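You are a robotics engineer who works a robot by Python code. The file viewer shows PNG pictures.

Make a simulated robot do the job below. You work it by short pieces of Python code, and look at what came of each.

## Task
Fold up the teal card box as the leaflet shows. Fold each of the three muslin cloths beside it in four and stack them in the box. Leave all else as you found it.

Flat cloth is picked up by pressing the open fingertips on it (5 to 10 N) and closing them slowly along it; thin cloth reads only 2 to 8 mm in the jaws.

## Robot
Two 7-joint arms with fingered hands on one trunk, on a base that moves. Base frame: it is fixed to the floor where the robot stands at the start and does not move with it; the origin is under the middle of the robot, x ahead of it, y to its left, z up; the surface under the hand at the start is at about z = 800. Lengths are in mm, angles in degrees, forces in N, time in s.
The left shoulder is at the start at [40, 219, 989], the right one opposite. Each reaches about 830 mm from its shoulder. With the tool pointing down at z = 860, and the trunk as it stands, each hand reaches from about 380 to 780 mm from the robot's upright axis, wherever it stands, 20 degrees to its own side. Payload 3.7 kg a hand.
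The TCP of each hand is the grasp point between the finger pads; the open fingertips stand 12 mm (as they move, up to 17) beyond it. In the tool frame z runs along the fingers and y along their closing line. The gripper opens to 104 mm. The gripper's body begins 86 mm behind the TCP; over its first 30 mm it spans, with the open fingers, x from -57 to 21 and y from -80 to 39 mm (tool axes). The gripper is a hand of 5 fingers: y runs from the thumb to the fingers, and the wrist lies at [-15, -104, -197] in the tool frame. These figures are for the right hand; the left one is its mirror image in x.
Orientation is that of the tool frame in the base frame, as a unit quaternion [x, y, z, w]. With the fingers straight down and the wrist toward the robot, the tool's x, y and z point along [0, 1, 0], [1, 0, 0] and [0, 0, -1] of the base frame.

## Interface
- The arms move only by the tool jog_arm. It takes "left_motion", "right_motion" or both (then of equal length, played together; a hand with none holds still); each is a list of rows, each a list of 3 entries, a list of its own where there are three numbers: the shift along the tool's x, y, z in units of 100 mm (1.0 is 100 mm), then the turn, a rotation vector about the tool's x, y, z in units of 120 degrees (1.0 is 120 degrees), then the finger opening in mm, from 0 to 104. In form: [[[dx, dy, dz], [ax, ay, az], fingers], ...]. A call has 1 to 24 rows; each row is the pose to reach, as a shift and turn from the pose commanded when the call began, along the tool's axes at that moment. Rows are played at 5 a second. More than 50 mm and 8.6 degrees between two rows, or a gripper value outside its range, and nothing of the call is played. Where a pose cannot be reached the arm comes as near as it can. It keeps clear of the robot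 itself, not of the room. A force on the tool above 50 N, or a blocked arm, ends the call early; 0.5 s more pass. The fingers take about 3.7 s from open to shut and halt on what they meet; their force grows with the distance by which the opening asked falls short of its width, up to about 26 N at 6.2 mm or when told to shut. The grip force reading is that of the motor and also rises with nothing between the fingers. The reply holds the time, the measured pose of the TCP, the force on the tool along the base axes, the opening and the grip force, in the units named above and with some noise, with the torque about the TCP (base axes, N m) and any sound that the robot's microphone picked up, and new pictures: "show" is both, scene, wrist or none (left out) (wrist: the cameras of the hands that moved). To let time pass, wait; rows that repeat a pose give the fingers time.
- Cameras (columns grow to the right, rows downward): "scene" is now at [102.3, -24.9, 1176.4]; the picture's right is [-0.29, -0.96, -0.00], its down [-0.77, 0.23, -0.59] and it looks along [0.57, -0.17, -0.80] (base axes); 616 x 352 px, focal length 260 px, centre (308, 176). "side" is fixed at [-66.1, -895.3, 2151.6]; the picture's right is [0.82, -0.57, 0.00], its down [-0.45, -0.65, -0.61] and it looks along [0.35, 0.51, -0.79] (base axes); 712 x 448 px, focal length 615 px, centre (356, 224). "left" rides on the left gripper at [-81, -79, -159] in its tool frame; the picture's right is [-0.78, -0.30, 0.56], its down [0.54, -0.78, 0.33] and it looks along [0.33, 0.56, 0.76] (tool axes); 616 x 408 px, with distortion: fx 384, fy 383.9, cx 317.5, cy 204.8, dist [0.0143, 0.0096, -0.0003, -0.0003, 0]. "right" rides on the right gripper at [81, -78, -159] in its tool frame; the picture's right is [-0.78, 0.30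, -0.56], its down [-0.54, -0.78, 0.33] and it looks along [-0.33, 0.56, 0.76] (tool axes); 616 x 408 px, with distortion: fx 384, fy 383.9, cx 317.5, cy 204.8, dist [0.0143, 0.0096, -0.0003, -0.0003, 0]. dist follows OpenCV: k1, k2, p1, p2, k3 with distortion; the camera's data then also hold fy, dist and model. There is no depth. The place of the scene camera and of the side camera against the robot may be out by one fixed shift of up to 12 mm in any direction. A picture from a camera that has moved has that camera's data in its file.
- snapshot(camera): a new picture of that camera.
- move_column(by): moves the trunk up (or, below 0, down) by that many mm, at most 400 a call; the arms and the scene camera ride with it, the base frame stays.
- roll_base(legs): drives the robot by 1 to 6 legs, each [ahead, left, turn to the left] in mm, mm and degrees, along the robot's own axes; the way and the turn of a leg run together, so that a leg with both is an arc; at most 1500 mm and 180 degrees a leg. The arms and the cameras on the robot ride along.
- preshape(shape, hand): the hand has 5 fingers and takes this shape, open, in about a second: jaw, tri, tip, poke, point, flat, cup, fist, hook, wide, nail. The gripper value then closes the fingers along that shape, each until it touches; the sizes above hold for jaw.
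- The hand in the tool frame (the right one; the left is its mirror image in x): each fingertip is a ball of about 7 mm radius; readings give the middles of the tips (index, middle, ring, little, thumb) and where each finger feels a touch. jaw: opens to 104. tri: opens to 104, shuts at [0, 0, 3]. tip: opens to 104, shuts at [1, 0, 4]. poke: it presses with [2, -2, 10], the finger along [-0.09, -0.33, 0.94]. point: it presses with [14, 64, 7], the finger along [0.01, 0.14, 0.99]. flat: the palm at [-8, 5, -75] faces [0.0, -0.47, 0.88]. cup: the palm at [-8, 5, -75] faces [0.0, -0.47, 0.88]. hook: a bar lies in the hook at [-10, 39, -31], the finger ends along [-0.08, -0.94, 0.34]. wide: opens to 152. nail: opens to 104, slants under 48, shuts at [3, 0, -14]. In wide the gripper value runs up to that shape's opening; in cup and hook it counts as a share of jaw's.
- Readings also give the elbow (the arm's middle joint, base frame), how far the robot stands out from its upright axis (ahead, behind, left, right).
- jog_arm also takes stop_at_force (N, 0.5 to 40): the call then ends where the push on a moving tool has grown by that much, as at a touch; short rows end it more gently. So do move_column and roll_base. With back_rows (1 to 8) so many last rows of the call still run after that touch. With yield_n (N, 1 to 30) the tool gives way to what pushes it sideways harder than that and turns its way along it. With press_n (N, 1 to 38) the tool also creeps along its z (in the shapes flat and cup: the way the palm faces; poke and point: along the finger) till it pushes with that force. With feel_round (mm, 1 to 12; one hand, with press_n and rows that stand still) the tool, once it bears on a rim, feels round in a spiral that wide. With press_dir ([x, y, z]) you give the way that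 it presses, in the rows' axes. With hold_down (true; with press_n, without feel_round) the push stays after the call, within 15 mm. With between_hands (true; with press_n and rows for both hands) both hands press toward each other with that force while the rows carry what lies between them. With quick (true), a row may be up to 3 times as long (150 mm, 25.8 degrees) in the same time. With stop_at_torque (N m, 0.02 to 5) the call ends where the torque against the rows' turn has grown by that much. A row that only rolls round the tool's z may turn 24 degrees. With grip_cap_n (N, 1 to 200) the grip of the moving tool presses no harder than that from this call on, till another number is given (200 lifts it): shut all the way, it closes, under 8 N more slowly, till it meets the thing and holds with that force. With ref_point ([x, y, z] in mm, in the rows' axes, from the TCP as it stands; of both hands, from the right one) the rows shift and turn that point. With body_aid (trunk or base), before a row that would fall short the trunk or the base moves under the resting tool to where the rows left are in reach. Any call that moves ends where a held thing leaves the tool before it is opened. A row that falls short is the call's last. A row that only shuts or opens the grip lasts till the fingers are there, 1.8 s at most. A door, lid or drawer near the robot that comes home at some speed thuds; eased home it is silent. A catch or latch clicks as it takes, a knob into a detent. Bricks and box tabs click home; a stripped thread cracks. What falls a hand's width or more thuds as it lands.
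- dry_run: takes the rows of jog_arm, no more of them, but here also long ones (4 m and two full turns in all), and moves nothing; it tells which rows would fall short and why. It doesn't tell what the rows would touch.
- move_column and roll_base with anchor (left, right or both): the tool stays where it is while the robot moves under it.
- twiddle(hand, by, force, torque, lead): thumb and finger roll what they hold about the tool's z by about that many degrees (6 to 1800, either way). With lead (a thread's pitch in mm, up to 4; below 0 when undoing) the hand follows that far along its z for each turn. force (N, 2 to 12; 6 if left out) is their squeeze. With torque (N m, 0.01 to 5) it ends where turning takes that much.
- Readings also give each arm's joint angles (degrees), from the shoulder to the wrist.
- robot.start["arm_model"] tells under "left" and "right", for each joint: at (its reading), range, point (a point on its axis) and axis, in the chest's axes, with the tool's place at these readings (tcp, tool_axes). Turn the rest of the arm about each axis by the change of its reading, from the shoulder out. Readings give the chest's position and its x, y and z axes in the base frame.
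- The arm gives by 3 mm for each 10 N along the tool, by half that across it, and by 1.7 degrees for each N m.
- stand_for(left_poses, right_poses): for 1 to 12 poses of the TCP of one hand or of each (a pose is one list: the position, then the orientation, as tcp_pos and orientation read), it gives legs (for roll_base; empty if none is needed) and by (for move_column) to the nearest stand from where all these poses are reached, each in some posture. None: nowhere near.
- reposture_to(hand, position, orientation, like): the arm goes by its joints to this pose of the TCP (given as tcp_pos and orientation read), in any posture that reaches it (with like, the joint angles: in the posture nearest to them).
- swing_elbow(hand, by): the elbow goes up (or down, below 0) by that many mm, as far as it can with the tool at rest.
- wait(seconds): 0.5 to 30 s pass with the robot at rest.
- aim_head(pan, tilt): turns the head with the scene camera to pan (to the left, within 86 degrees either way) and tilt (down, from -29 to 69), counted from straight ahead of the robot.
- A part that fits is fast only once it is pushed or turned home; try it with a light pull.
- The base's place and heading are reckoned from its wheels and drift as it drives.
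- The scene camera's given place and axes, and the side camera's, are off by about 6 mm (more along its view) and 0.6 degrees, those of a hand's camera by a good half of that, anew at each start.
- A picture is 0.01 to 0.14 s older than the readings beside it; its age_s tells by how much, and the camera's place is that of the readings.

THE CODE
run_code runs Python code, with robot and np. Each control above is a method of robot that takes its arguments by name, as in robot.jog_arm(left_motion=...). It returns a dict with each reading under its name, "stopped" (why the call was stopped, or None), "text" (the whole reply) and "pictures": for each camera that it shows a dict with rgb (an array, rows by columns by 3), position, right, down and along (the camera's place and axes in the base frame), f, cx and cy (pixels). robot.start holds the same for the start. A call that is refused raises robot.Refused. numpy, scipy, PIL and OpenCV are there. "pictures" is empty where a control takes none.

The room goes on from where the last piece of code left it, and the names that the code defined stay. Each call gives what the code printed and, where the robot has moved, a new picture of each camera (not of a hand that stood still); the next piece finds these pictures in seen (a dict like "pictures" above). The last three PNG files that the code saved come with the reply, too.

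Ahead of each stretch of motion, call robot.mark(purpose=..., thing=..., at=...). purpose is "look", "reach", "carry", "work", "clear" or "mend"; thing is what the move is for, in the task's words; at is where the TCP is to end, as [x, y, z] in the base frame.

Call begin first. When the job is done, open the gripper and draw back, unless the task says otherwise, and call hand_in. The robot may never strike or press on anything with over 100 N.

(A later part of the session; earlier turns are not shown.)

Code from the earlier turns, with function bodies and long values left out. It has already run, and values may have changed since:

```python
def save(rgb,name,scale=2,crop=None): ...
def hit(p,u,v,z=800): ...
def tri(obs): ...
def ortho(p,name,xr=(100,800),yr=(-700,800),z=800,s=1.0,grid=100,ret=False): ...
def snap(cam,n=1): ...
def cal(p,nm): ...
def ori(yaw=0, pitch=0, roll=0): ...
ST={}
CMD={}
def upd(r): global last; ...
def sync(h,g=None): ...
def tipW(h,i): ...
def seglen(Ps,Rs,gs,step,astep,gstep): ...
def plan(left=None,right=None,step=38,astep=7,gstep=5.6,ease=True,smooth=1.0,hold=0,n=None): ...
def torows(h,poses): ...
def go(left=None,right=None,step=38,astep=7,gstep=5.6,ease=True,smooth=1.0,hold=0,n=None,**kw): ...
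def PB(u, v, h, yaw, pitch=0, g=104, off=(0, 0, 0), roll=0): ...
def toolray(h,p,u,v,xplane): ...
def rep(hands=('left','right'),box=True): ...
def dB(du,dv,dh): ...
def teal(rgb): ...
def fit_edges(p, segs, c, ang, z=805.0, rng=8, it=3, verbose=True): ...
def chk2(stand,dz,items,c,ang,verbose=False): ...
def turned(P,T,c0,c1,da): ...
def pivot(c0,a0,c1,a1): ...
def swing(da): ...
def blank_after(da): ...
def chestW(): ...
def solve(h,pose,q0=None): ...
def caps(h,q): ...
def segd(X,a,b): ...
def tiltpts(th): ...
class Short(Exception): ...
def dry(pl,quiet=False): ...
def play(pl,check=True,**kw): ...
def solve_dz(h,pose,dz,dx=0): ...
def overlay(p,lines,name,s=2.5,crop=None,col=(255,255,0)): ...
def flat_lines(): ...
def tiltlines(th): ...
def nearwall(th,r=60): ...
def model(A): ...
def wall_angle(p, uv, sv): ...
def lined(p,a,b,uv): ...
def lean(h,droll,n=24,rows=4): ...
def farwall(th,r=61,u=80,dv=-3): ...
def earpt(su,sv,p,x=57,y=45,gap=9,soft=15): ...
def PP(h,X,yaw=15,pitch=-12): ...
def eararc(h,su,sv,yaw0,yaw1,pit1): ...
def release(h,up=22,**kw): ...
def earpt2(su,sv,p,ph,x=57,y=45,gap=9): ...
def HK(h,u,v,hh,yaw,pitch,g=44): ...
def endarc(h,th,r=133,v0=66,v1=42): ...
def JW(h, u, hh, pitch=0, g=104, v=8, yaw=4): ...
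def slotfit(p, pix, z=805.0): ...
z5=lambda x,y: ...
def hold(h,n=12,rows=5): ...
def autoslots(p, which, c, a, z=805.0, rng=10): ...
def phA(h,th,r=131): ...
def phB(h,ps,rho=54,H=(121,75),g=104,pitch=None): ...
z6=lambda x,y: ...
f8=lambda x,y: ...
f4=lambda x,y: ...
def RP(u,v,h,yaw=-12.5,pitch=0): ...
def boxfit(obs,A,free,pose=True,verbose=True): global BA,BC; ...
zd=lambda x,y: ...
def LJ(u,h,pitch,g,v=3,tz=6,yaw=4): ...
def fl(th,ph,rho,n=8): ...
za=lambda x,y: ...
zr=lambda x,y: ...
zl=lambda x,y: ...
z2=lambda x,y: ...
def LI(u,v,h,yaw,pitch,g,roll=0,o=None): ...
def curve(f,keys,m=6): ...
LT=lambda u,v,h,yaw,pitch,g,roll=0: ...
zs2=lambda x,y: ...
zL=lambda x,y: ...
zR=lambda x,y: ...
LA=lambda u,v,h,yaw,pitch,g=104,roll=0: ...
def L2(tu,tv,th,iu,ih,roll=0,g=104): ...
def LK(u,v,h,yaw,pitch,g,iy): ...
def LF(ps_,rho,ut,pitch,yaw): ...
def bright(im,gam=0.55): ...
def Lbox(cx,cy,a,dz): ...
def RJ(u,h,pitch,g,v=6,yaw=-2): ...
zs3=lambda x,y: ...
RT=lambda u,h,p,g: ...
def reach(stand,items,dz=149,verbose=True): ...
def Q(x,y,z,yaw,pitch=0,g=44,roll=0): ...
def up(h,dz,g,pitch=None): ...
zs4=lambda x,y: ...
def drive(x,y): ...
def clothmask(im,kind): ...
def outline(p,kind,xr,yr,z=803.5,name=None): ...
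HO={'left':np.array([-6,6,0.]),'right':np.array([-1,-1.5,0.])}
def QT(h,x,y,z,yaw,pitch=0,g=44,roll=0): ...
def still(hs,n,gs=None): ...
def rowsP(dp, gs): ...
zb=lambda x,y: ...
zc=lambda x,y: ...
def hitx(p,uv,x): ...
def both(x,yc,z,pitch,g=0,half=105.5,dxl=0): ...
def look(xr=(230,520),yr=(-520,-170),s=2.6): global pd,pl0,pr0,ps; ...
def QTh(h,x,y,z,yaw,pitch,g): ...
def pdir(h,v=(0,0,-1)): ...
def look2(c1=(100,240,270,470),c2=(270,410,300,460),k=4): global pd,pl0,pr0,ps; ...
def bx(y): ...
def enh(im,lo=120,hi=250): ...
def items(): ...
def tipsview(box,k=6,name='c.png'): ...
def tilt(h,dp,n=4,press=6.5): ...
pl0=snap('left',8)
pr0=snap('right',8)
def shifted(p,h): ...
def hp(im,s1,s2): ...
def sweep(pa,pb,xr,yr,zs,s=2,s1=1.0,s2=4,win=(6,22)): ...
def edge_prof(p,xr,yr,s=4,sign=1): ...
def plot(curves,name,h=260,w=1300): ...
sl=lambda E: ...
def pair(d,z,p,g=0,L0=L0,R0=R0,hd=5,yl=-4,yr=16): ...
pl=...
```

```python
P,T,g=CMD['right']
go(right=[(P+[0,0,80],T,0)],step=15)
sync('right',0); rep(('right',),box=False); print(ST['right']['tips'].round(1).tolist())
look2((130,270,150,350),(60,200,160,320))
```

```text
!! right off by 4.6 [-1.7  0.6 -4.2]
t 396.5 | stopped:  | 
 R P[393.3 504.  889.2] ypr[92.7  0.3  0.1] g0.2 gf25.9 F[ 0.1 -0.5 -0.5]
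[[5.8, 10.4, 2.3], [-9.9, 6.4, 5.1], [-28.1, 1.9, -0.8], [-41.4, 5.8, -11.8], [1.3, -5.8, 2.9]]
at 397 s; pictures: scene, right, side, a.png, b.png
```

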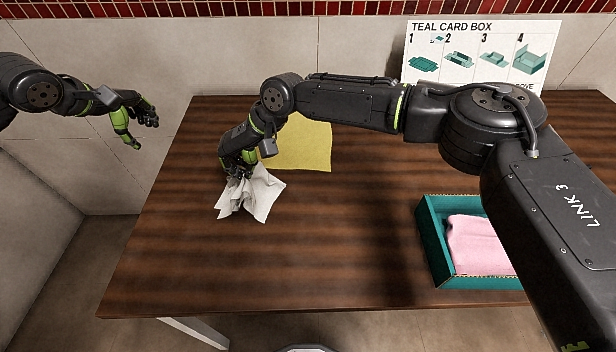

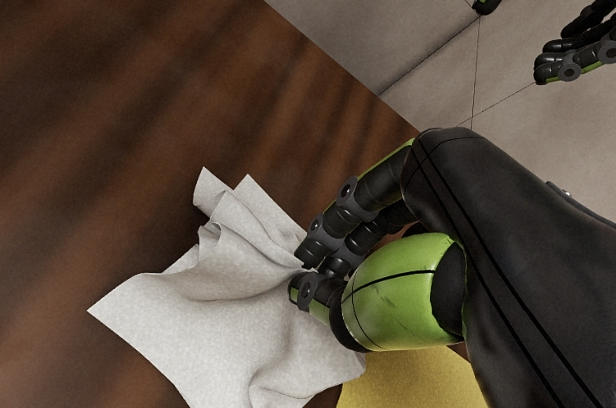

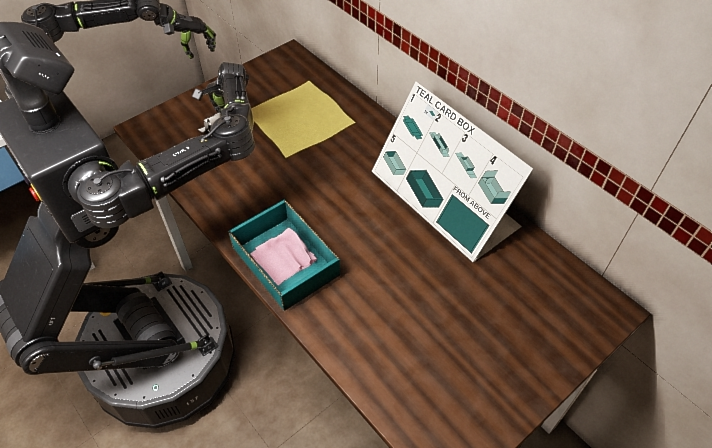

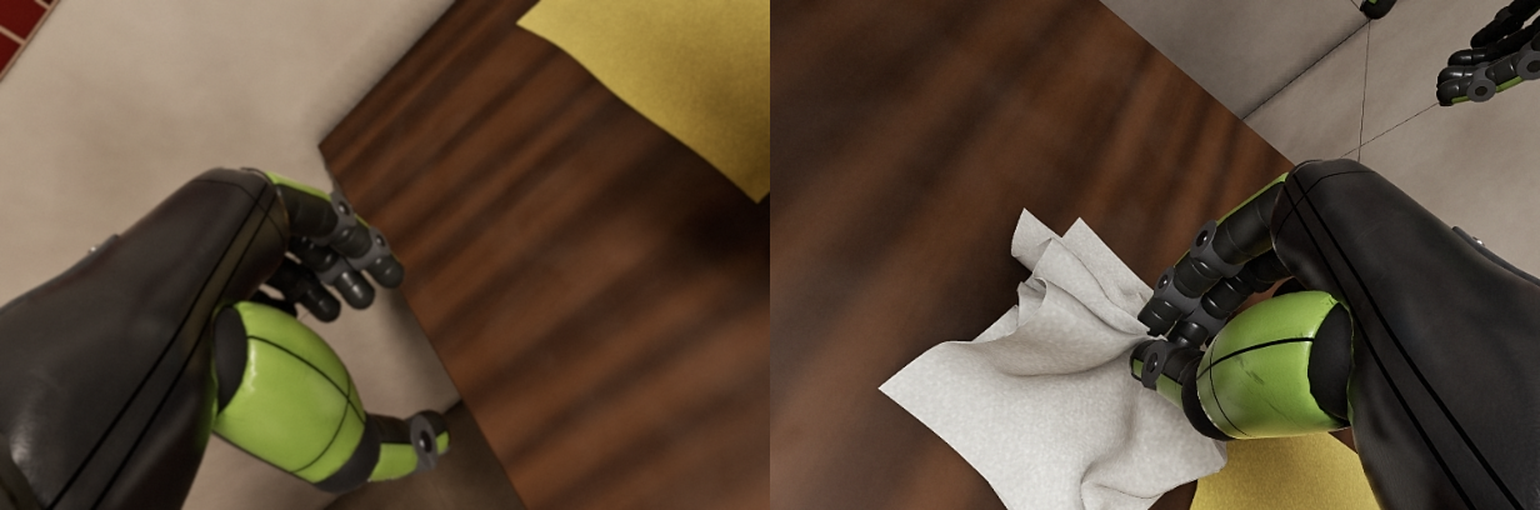

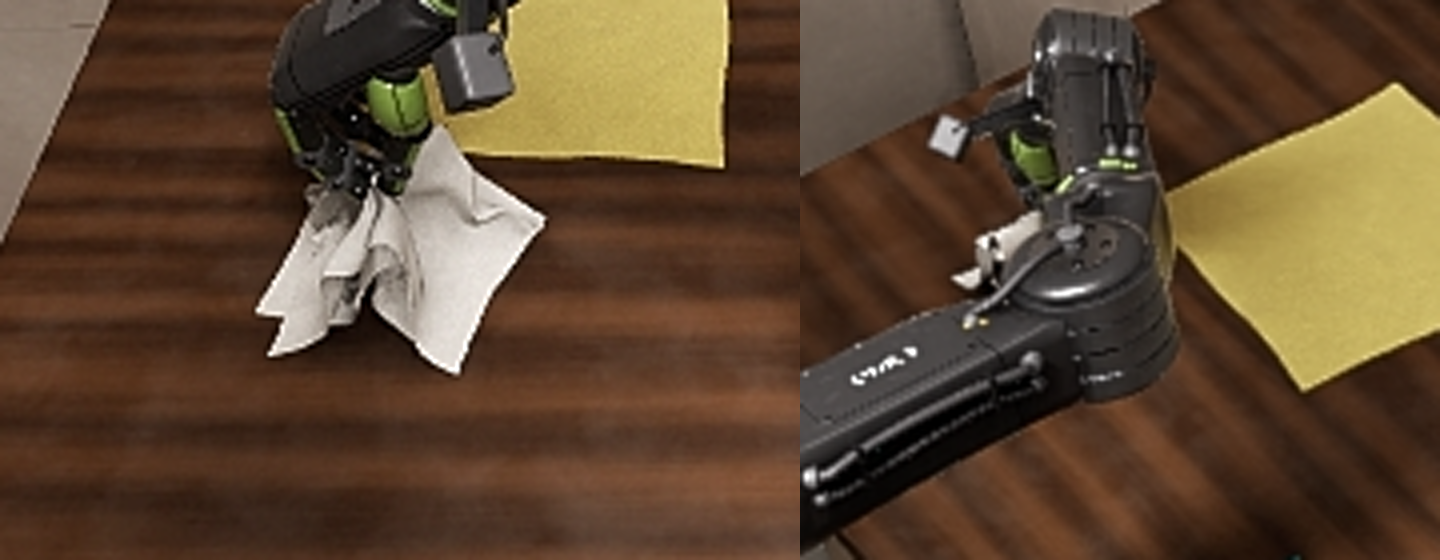

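```python
p=snap('right',8); save(enh(p['rgb'],70,235),'a.png',3.6,(70,150,390,408))
s=snap('scene',12)['rgb']; save(enh(s,70,235),'b.png',11,(205,150,295,232))
save(bright(snap('left',6)['rgb'],0.8),'c.png',1.2)
```

```text
at 401 s; pictures: a.png, b.png, c.png
```

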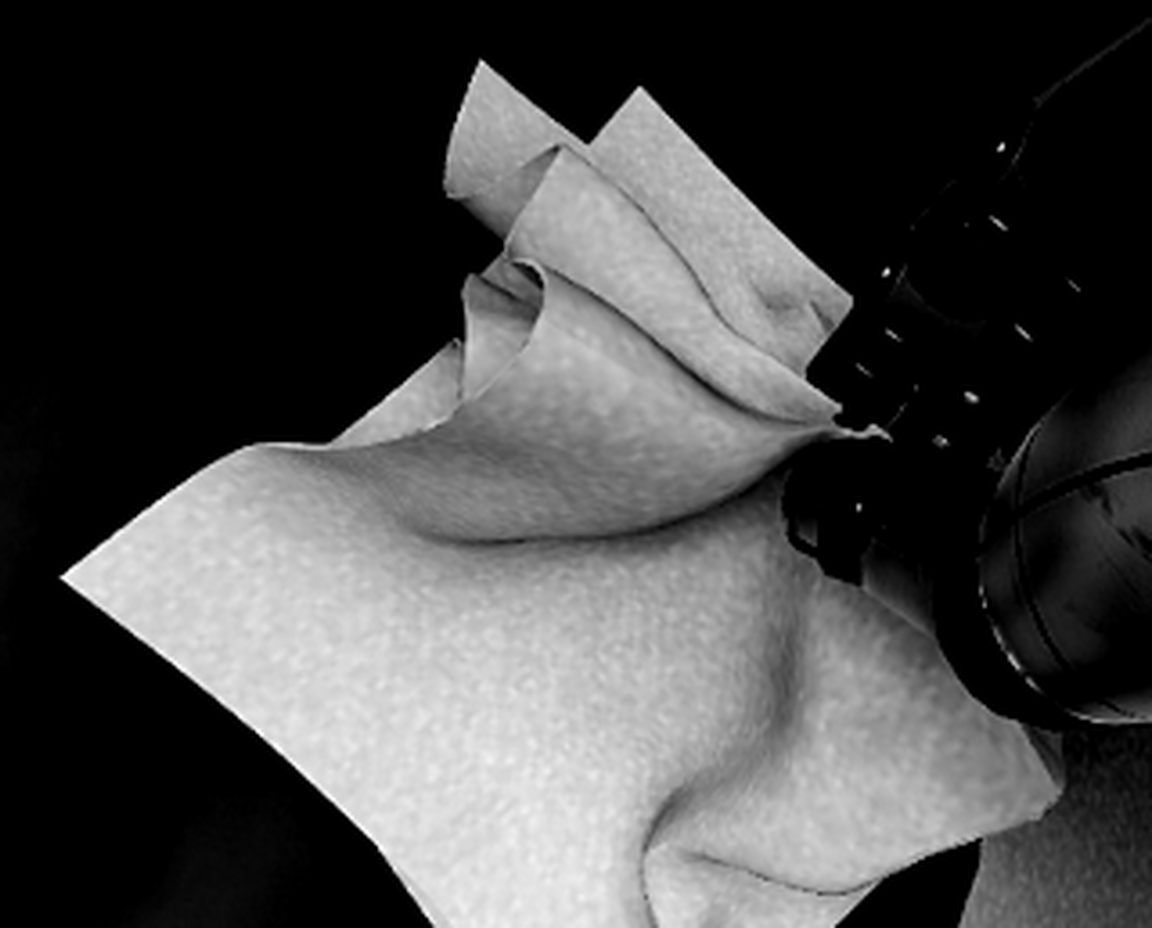

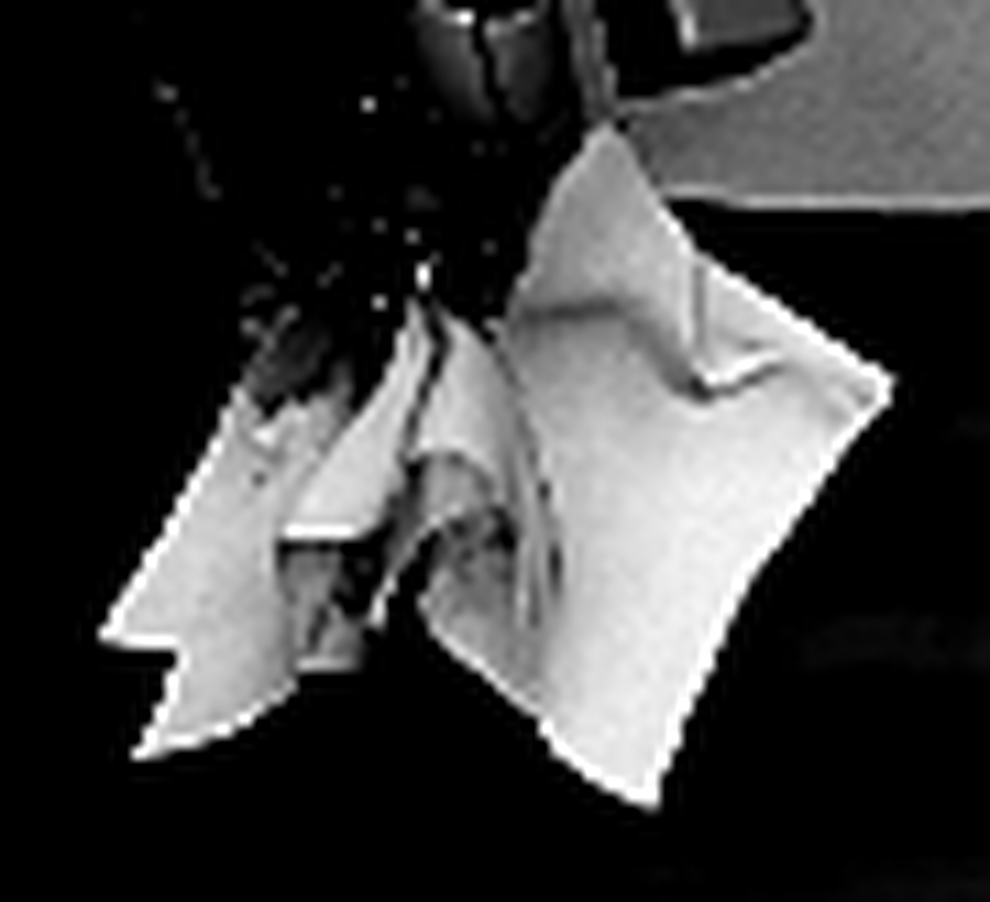

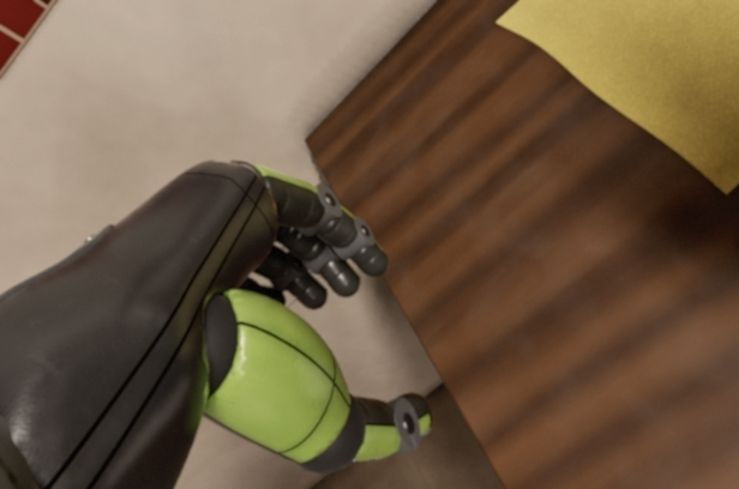

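```python
ps=cal(snap('scene',8),'scene'); pr_=shifted(cal(snap('right',4),'right'),'right')
print('scene',[hit(ps,u,v,804).round(0)[:2] for u,v in((214.1,207.7),(217,218.7),(264.5,223.4),(286.2,184.7))])
print('right',[hit(pr_,u,v,804).round(0)[:2] for u,v in((247.8,174),(203.6,166.7),(87.2,310.3),(306,232))])
print(tri([(pr_,225.6,190.8),(ps,230.5,199.1)]),tri([(pr_,211.1,220.8),(ps,239.1,198.6)]))
ortho(ps,'a.png',(280,520),(330,680),804,2.8,50)
def drytest(L,R):
    rows={}
    if L: rows['left_motion']=torows('left',L)
    if R: rows['right_motion']=torows('right',R)
    t=robot.dry_run(**rows)['text']; print('   ',' | '.join(l for l in t.split('\n') if 'fingertips at' not in l)[:420])
for sp in (95,88,82,76):
    for yl,yr in((-88,92),):
        print(sp,yl,yr); drytest([QT('left',445,680,900,-50,0,40),QT('left',398+sp/2,620,850,yl,0,40),QT('left',398+sp/2,503,815,yl,0,40)],[QT('right',398,450,890,92,0,40),QT('right',398-sp/2,450,850,yr,0,40),QT('right',398-sp/2,503,815,yr,0,40)])
```

```text
scene [array([360., 588.]), array([331., 572.]), array([326., 458.]), array([443., 422.])]
right [array([359., 591.]), array([330., 574.]), array([325., 459.]), array([422., 579.])]
(array([343.8, 527.8, 870.4]), [np.float64(0.3), np.float64(0.3)]) (array([345.7, 508.8, 871.3]), [np.float64(0.1), np.float64(0.1)])
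95 -88 92
    every row is in reach
88 -88 92
    every row is in reach
82 -88 92
    every row is in reach
76 -88 92
    every row is in reach
at 405 s; pictures: scene, side, a.png
```

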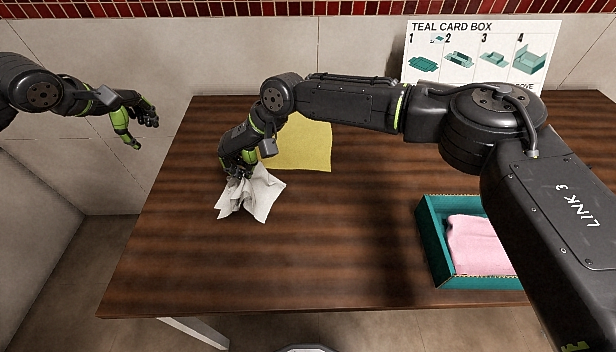

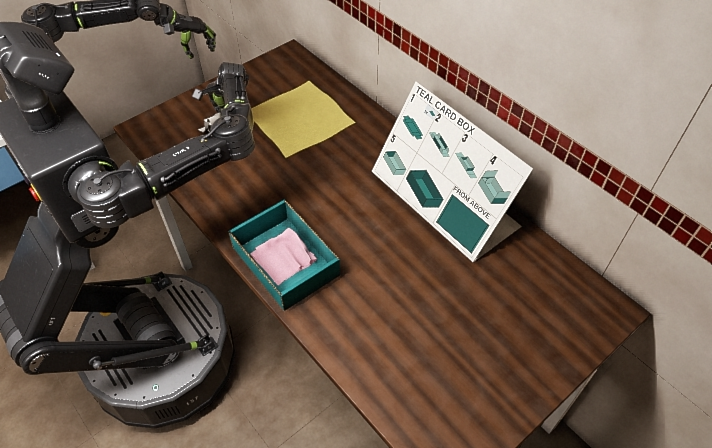

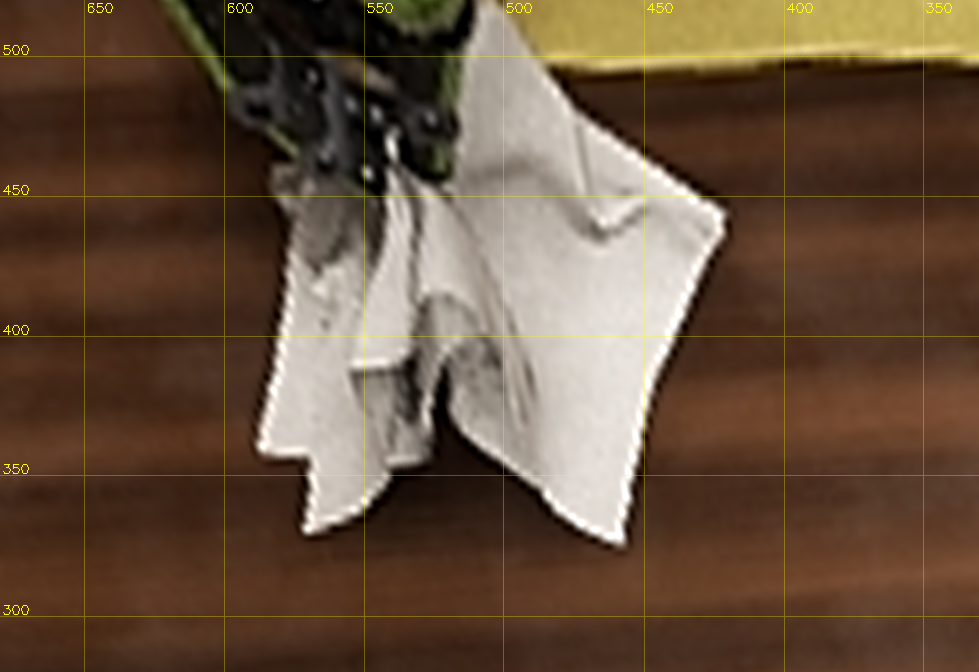

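```python
robot.mark(purpose='mend',thing='white muslin cloth, crumpled second pinch',at=[395,500,826])
pl=plan(right=[QT('right',399,501,824,92.5,0.3,0)],left=[QT('left',425,715,935,-30,2,44)],n=6)
play(pl)
pl=plan(right=[QT('right',399,501,826,92.5,0.3,30),QT('right',399,498,850,92.5,0.3,36),QT('right',390,455,900,92.5,0.3,30)],left=[QT('left',392,660,900,-84,0,30)])
print(len(pl['left'])); play(pl); rep(box=False)
look((280,520),(330,680),2.8)
```

```text
10
t 408.9 | stopped:  | 
 L P[398.8 655.7 899.8] ypr[-84.    0.1   0.3] g31.5 gf0.1 F[0.2 0.  0.1]
 R P[383.7 455.8 899. ] ypr[92.3  0.2 -0. ] g31.6 gf0.0 F[ 0.2 -0.5 -0.5]
at 409 s; pictures: scene, right, left, side, a.png, b.png, c.png
```

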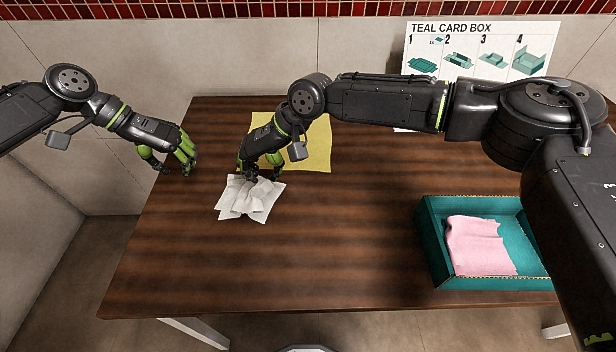

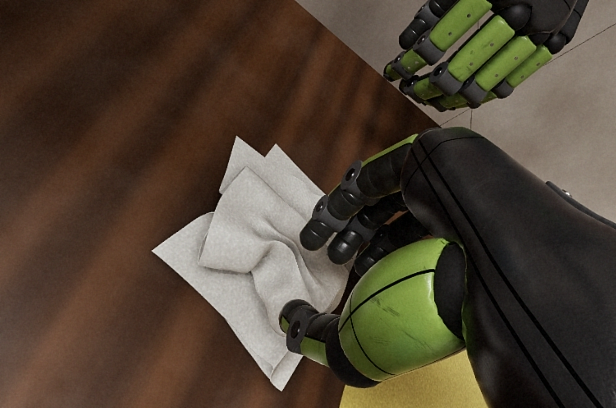

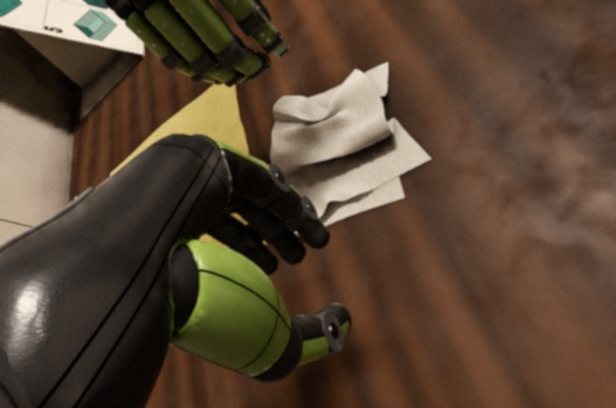

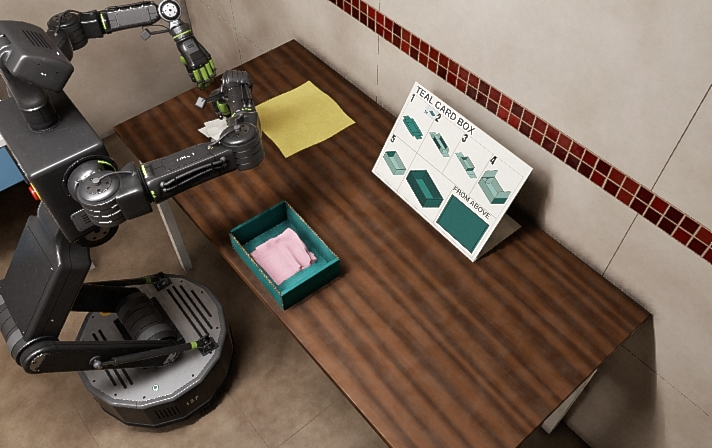

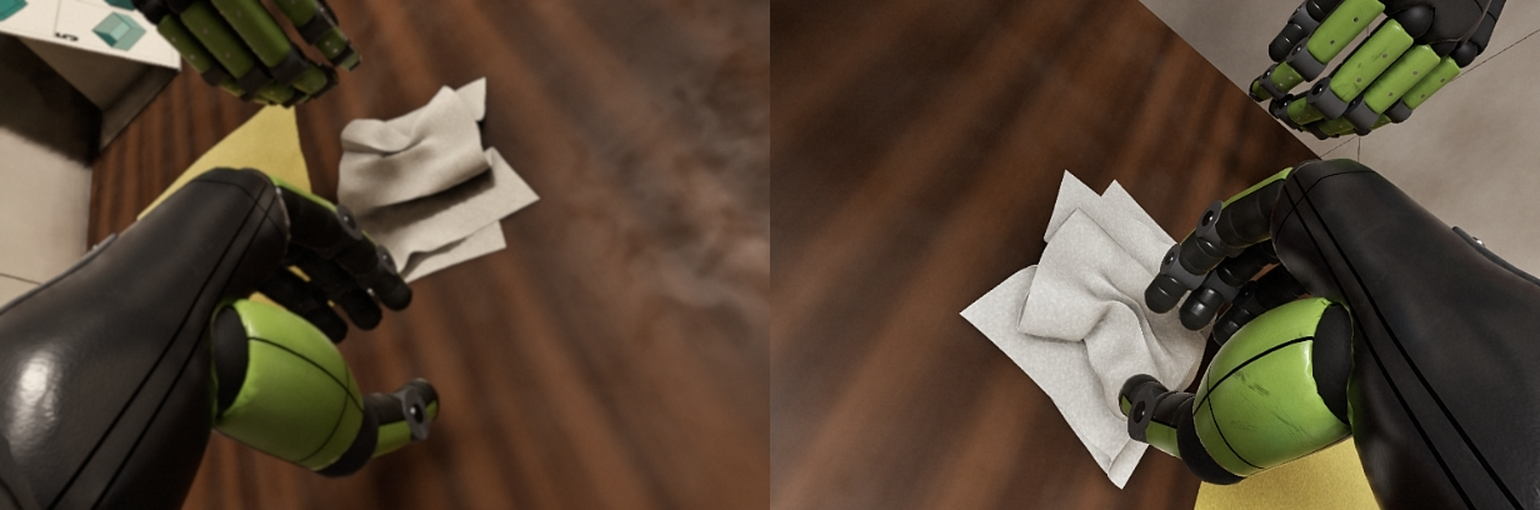

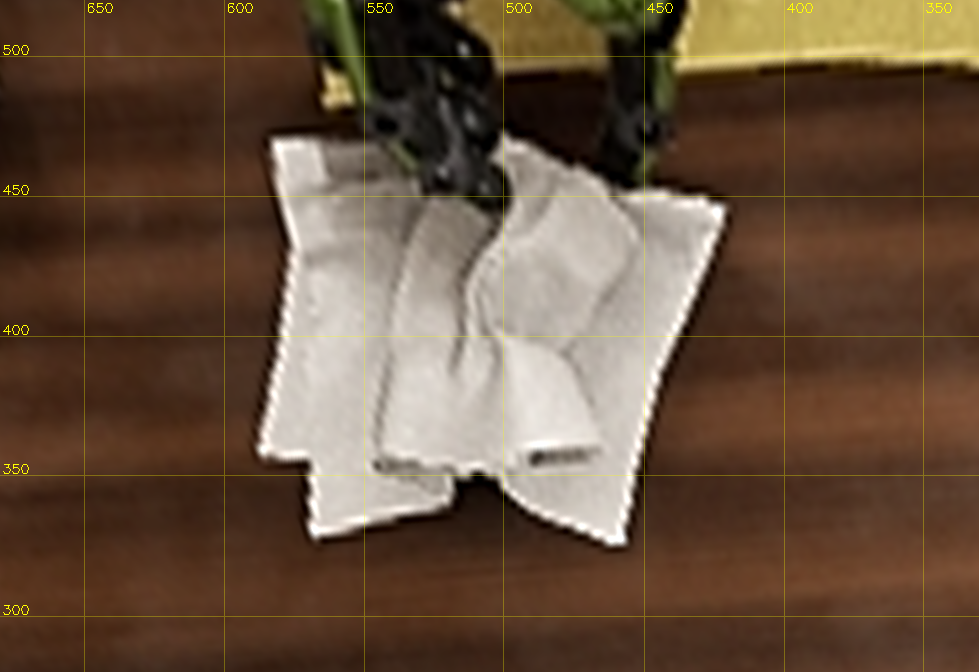

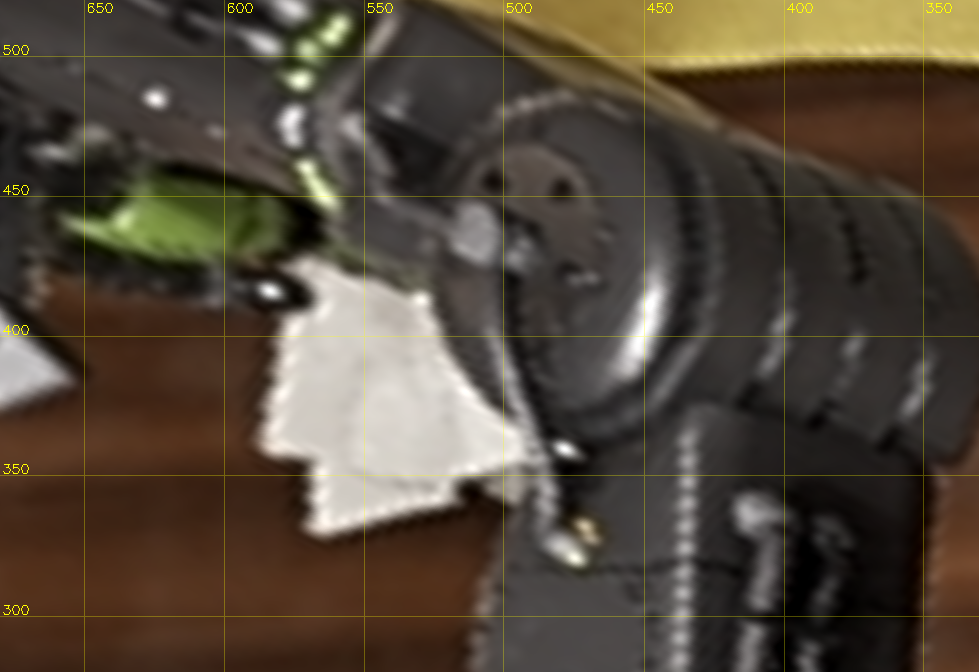

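```python
tipsview((130,140,310,230),8)
pl_=shifted(pl0,'left'); pr_=shifted(cal(pr0,'right'),'right')
print('L cam',[hit(pl_,u,v,804).round(1)[:2] for u,v in((431,158),(404,198),(387,62))],'want (328,568) (357,587) (325,457)')
print('R cam',[hit(pr_,u,v,804).round(1)[:2] for u,v in((236,136),(276,144),(152,251))])
```

```text
L cam [array([331. , 570.4]), array([360.9, 590. ]), array([329.4, 459.5])] want (328,568) (357,587) (325,457)
R cam [array([328.5, 573.6]), array([359.6, 592.7]), array([325.8, 459.6])]
at 409 s; pictures: c.png
```

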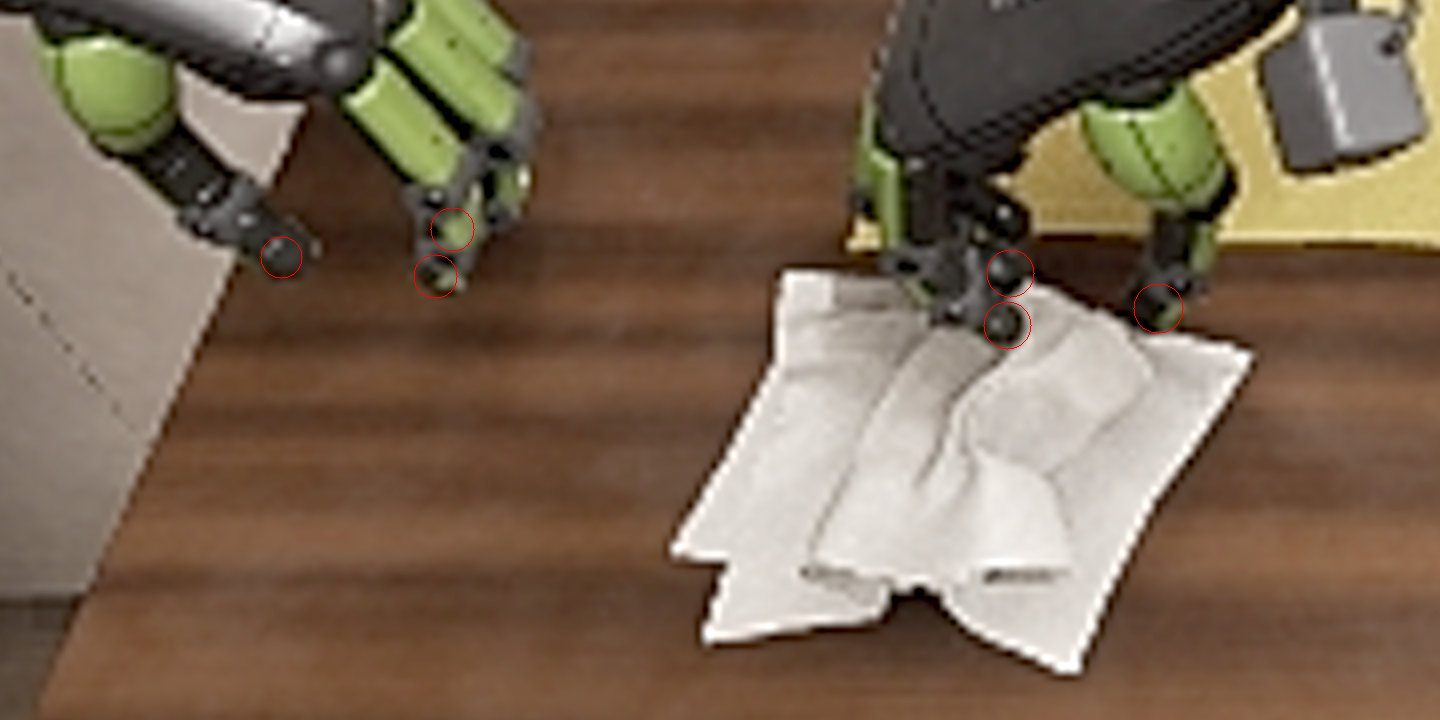

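```python
HO['left']=np.array([-8,3,0.])
def QF(h,x,y,z,yaw,pitch,g):
    R=ori(yaw,pitch); off=R@np.array([2.5 if h=='left' else -2.5,g/2+7,3.7]); return (np.array([x,y,z],float)-off-HO[h],R,g)
robot.mark(purpose='mend',thing='white muslin cloth, draw the strip flat',at=[385,507,815])
pl=plan(left=[QF('left',384,575,850,-89,-6,30),QF('left',383,557,835,-90,-6,30),QF('left',383,557,817,-90,-6,30)],
        right=[QF('right',386,452,850,80,-6,30),QF('right',386,454,835,77,-6,30),QF('right',386,455,817,77,-6,30)],step=24,smooth=0.4)
play(pl)
r=upd(robot.jog_arm(**still(('left','right'),6),press_n=3))
for h in ST: sync(h)
rep(box=False)
for h in ST: print(h,[ (tipW(h,i)+HO[h]).round(1) for i in (0,1,4)])
look((280,520),(330,680),2.8)
```

```text
t 412.1 | stopped:  | left_mean force: [0.09, 0.13, -0.03] / right_mean force: [0.07, -0.43, 0.23]
 L P[388.  576.6 816.2] ypr[-89.9  -6.    0.4] g31.6 gf0.1 F[0.  0.2 0.2]
 R P[372.9 435.7 815.6] ypr[76.5 -5.9 -0. ] g30.1 gf0.1 F[-0.1 -0.3  1.7]
left [array([373.2, 558.3, 810.2]), array([390.8, 558.3, 810.2]), array([380.4, 602.5, 816.2])]
right [array([376.7, 457. , 809.4]), array([393.8, 452.4, 809.5]), array([372.6, 412.1, 815.5])]
at 412 s; pictures: scene, right, left, side, a.png, b.png, c.png
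```

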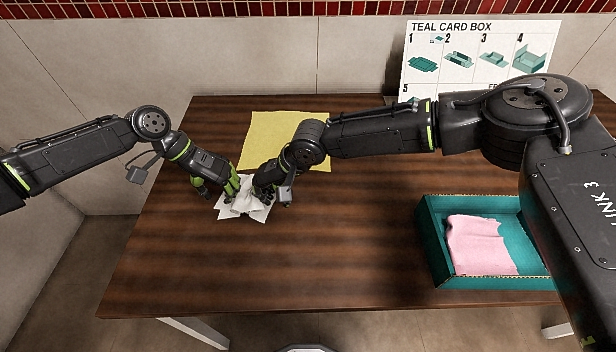

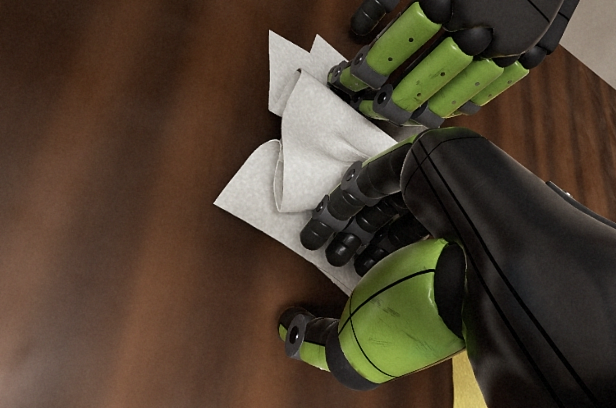

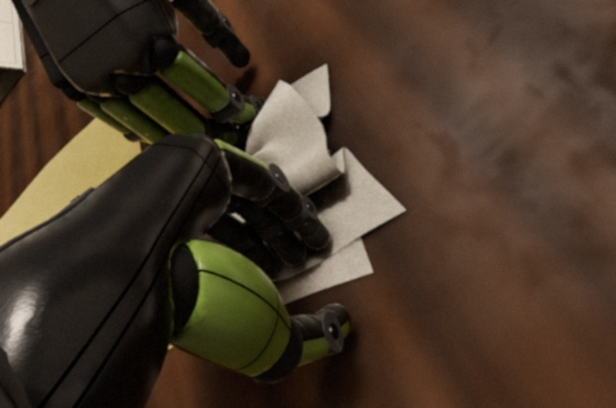

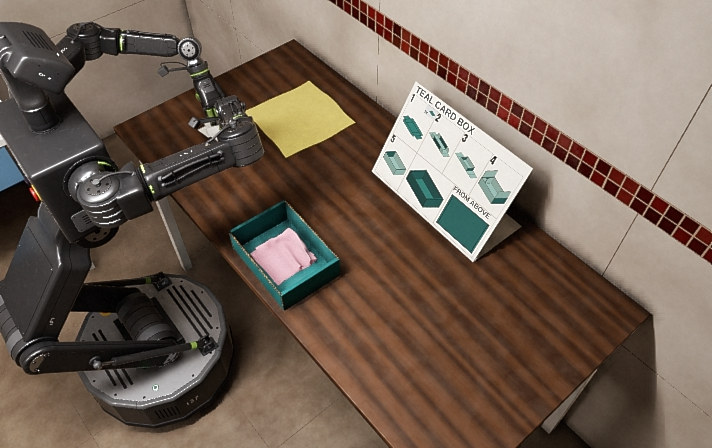

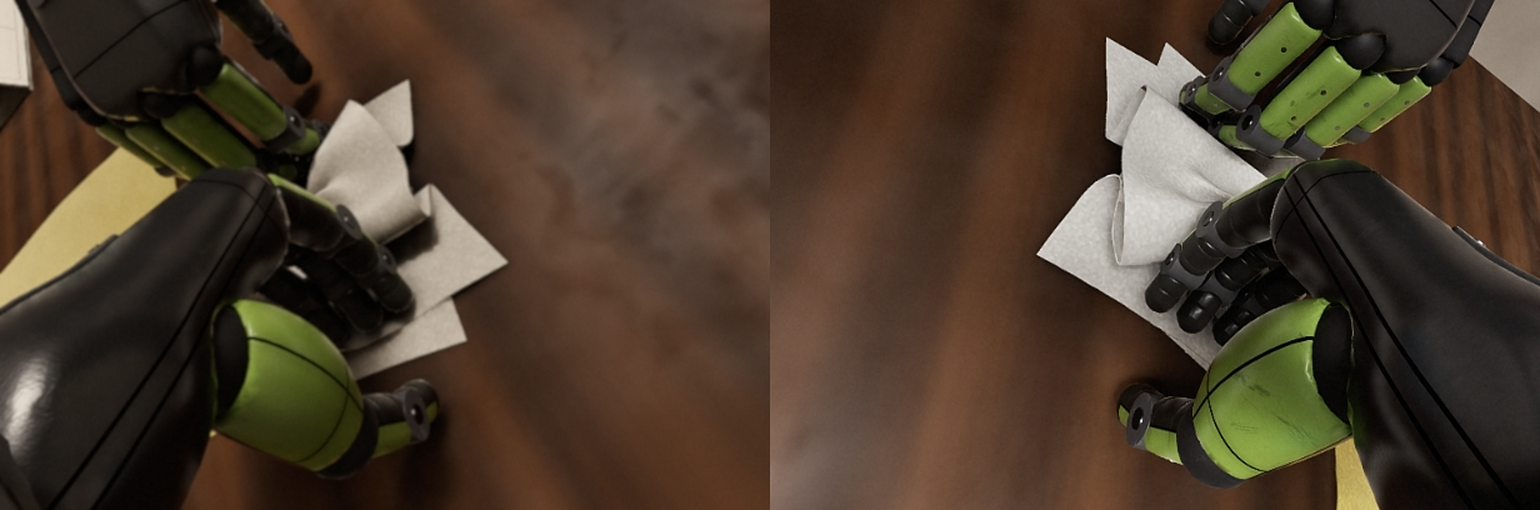

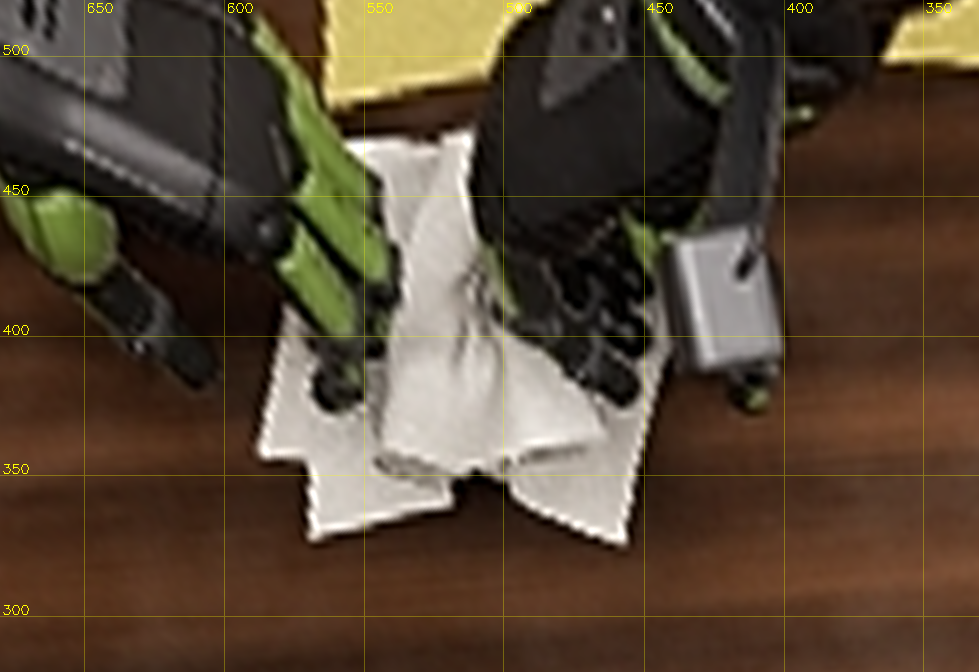

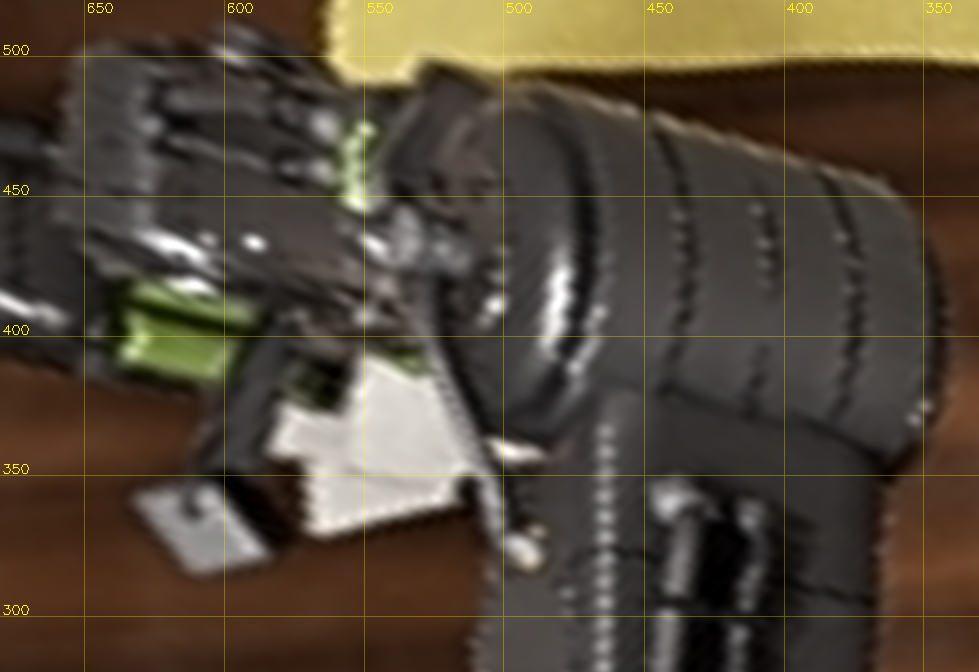

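```python
r=upd(robot.jog_arm(**still(('left','right'),3),press_n=3.5))
for h in ST: sync(h,30)
rep(box=False)
zl=np.mean([tipW('left',i)[2] for i in (0,1)]); zr=np.mean([tipW('right',i)[2] for i in (0,1)])
pl=plan(left=[QF('left',378,623,zl,-87,-6,30)],right=[QF('right',390,392,zr,93,-6,30)],n=9)
play(pl,press_n=3.5); rep(box=False)
look((280,520),(330,680),2.8)
```

```text
t 413.2 | stopped:  | left_mean force: [0.09, -0.02, 3.1] / right_mean force: [-0.09, 0.02, 3.07]
 L P[388.1 575.4 815.7] ypr[-89.9  -5.8   0.4] g30.1 gf0.2 F[ 0.  -0.3  4.5]
 R P[373.  435.9 815.2] ypr[76.5 -5.7  0. ] g30.9 gf0.0 F[-0.1  0.2  3.4]
t 415.5 | stopped:  | 
 L P[382.5 642.1 816. ] ypr[-87.6  -6.    0. ] g30.8 gf0.1 F[ 0.3 -0.9  2.2]
 R P[383.8 371.9 816.2] ypr[93.3 -6.  -0.2] g31.3 gf0.2 F[-0.3  1.1  5. ]
at 415 s; pictures: scene, right, left, side, a.png, b.png, c.png
```

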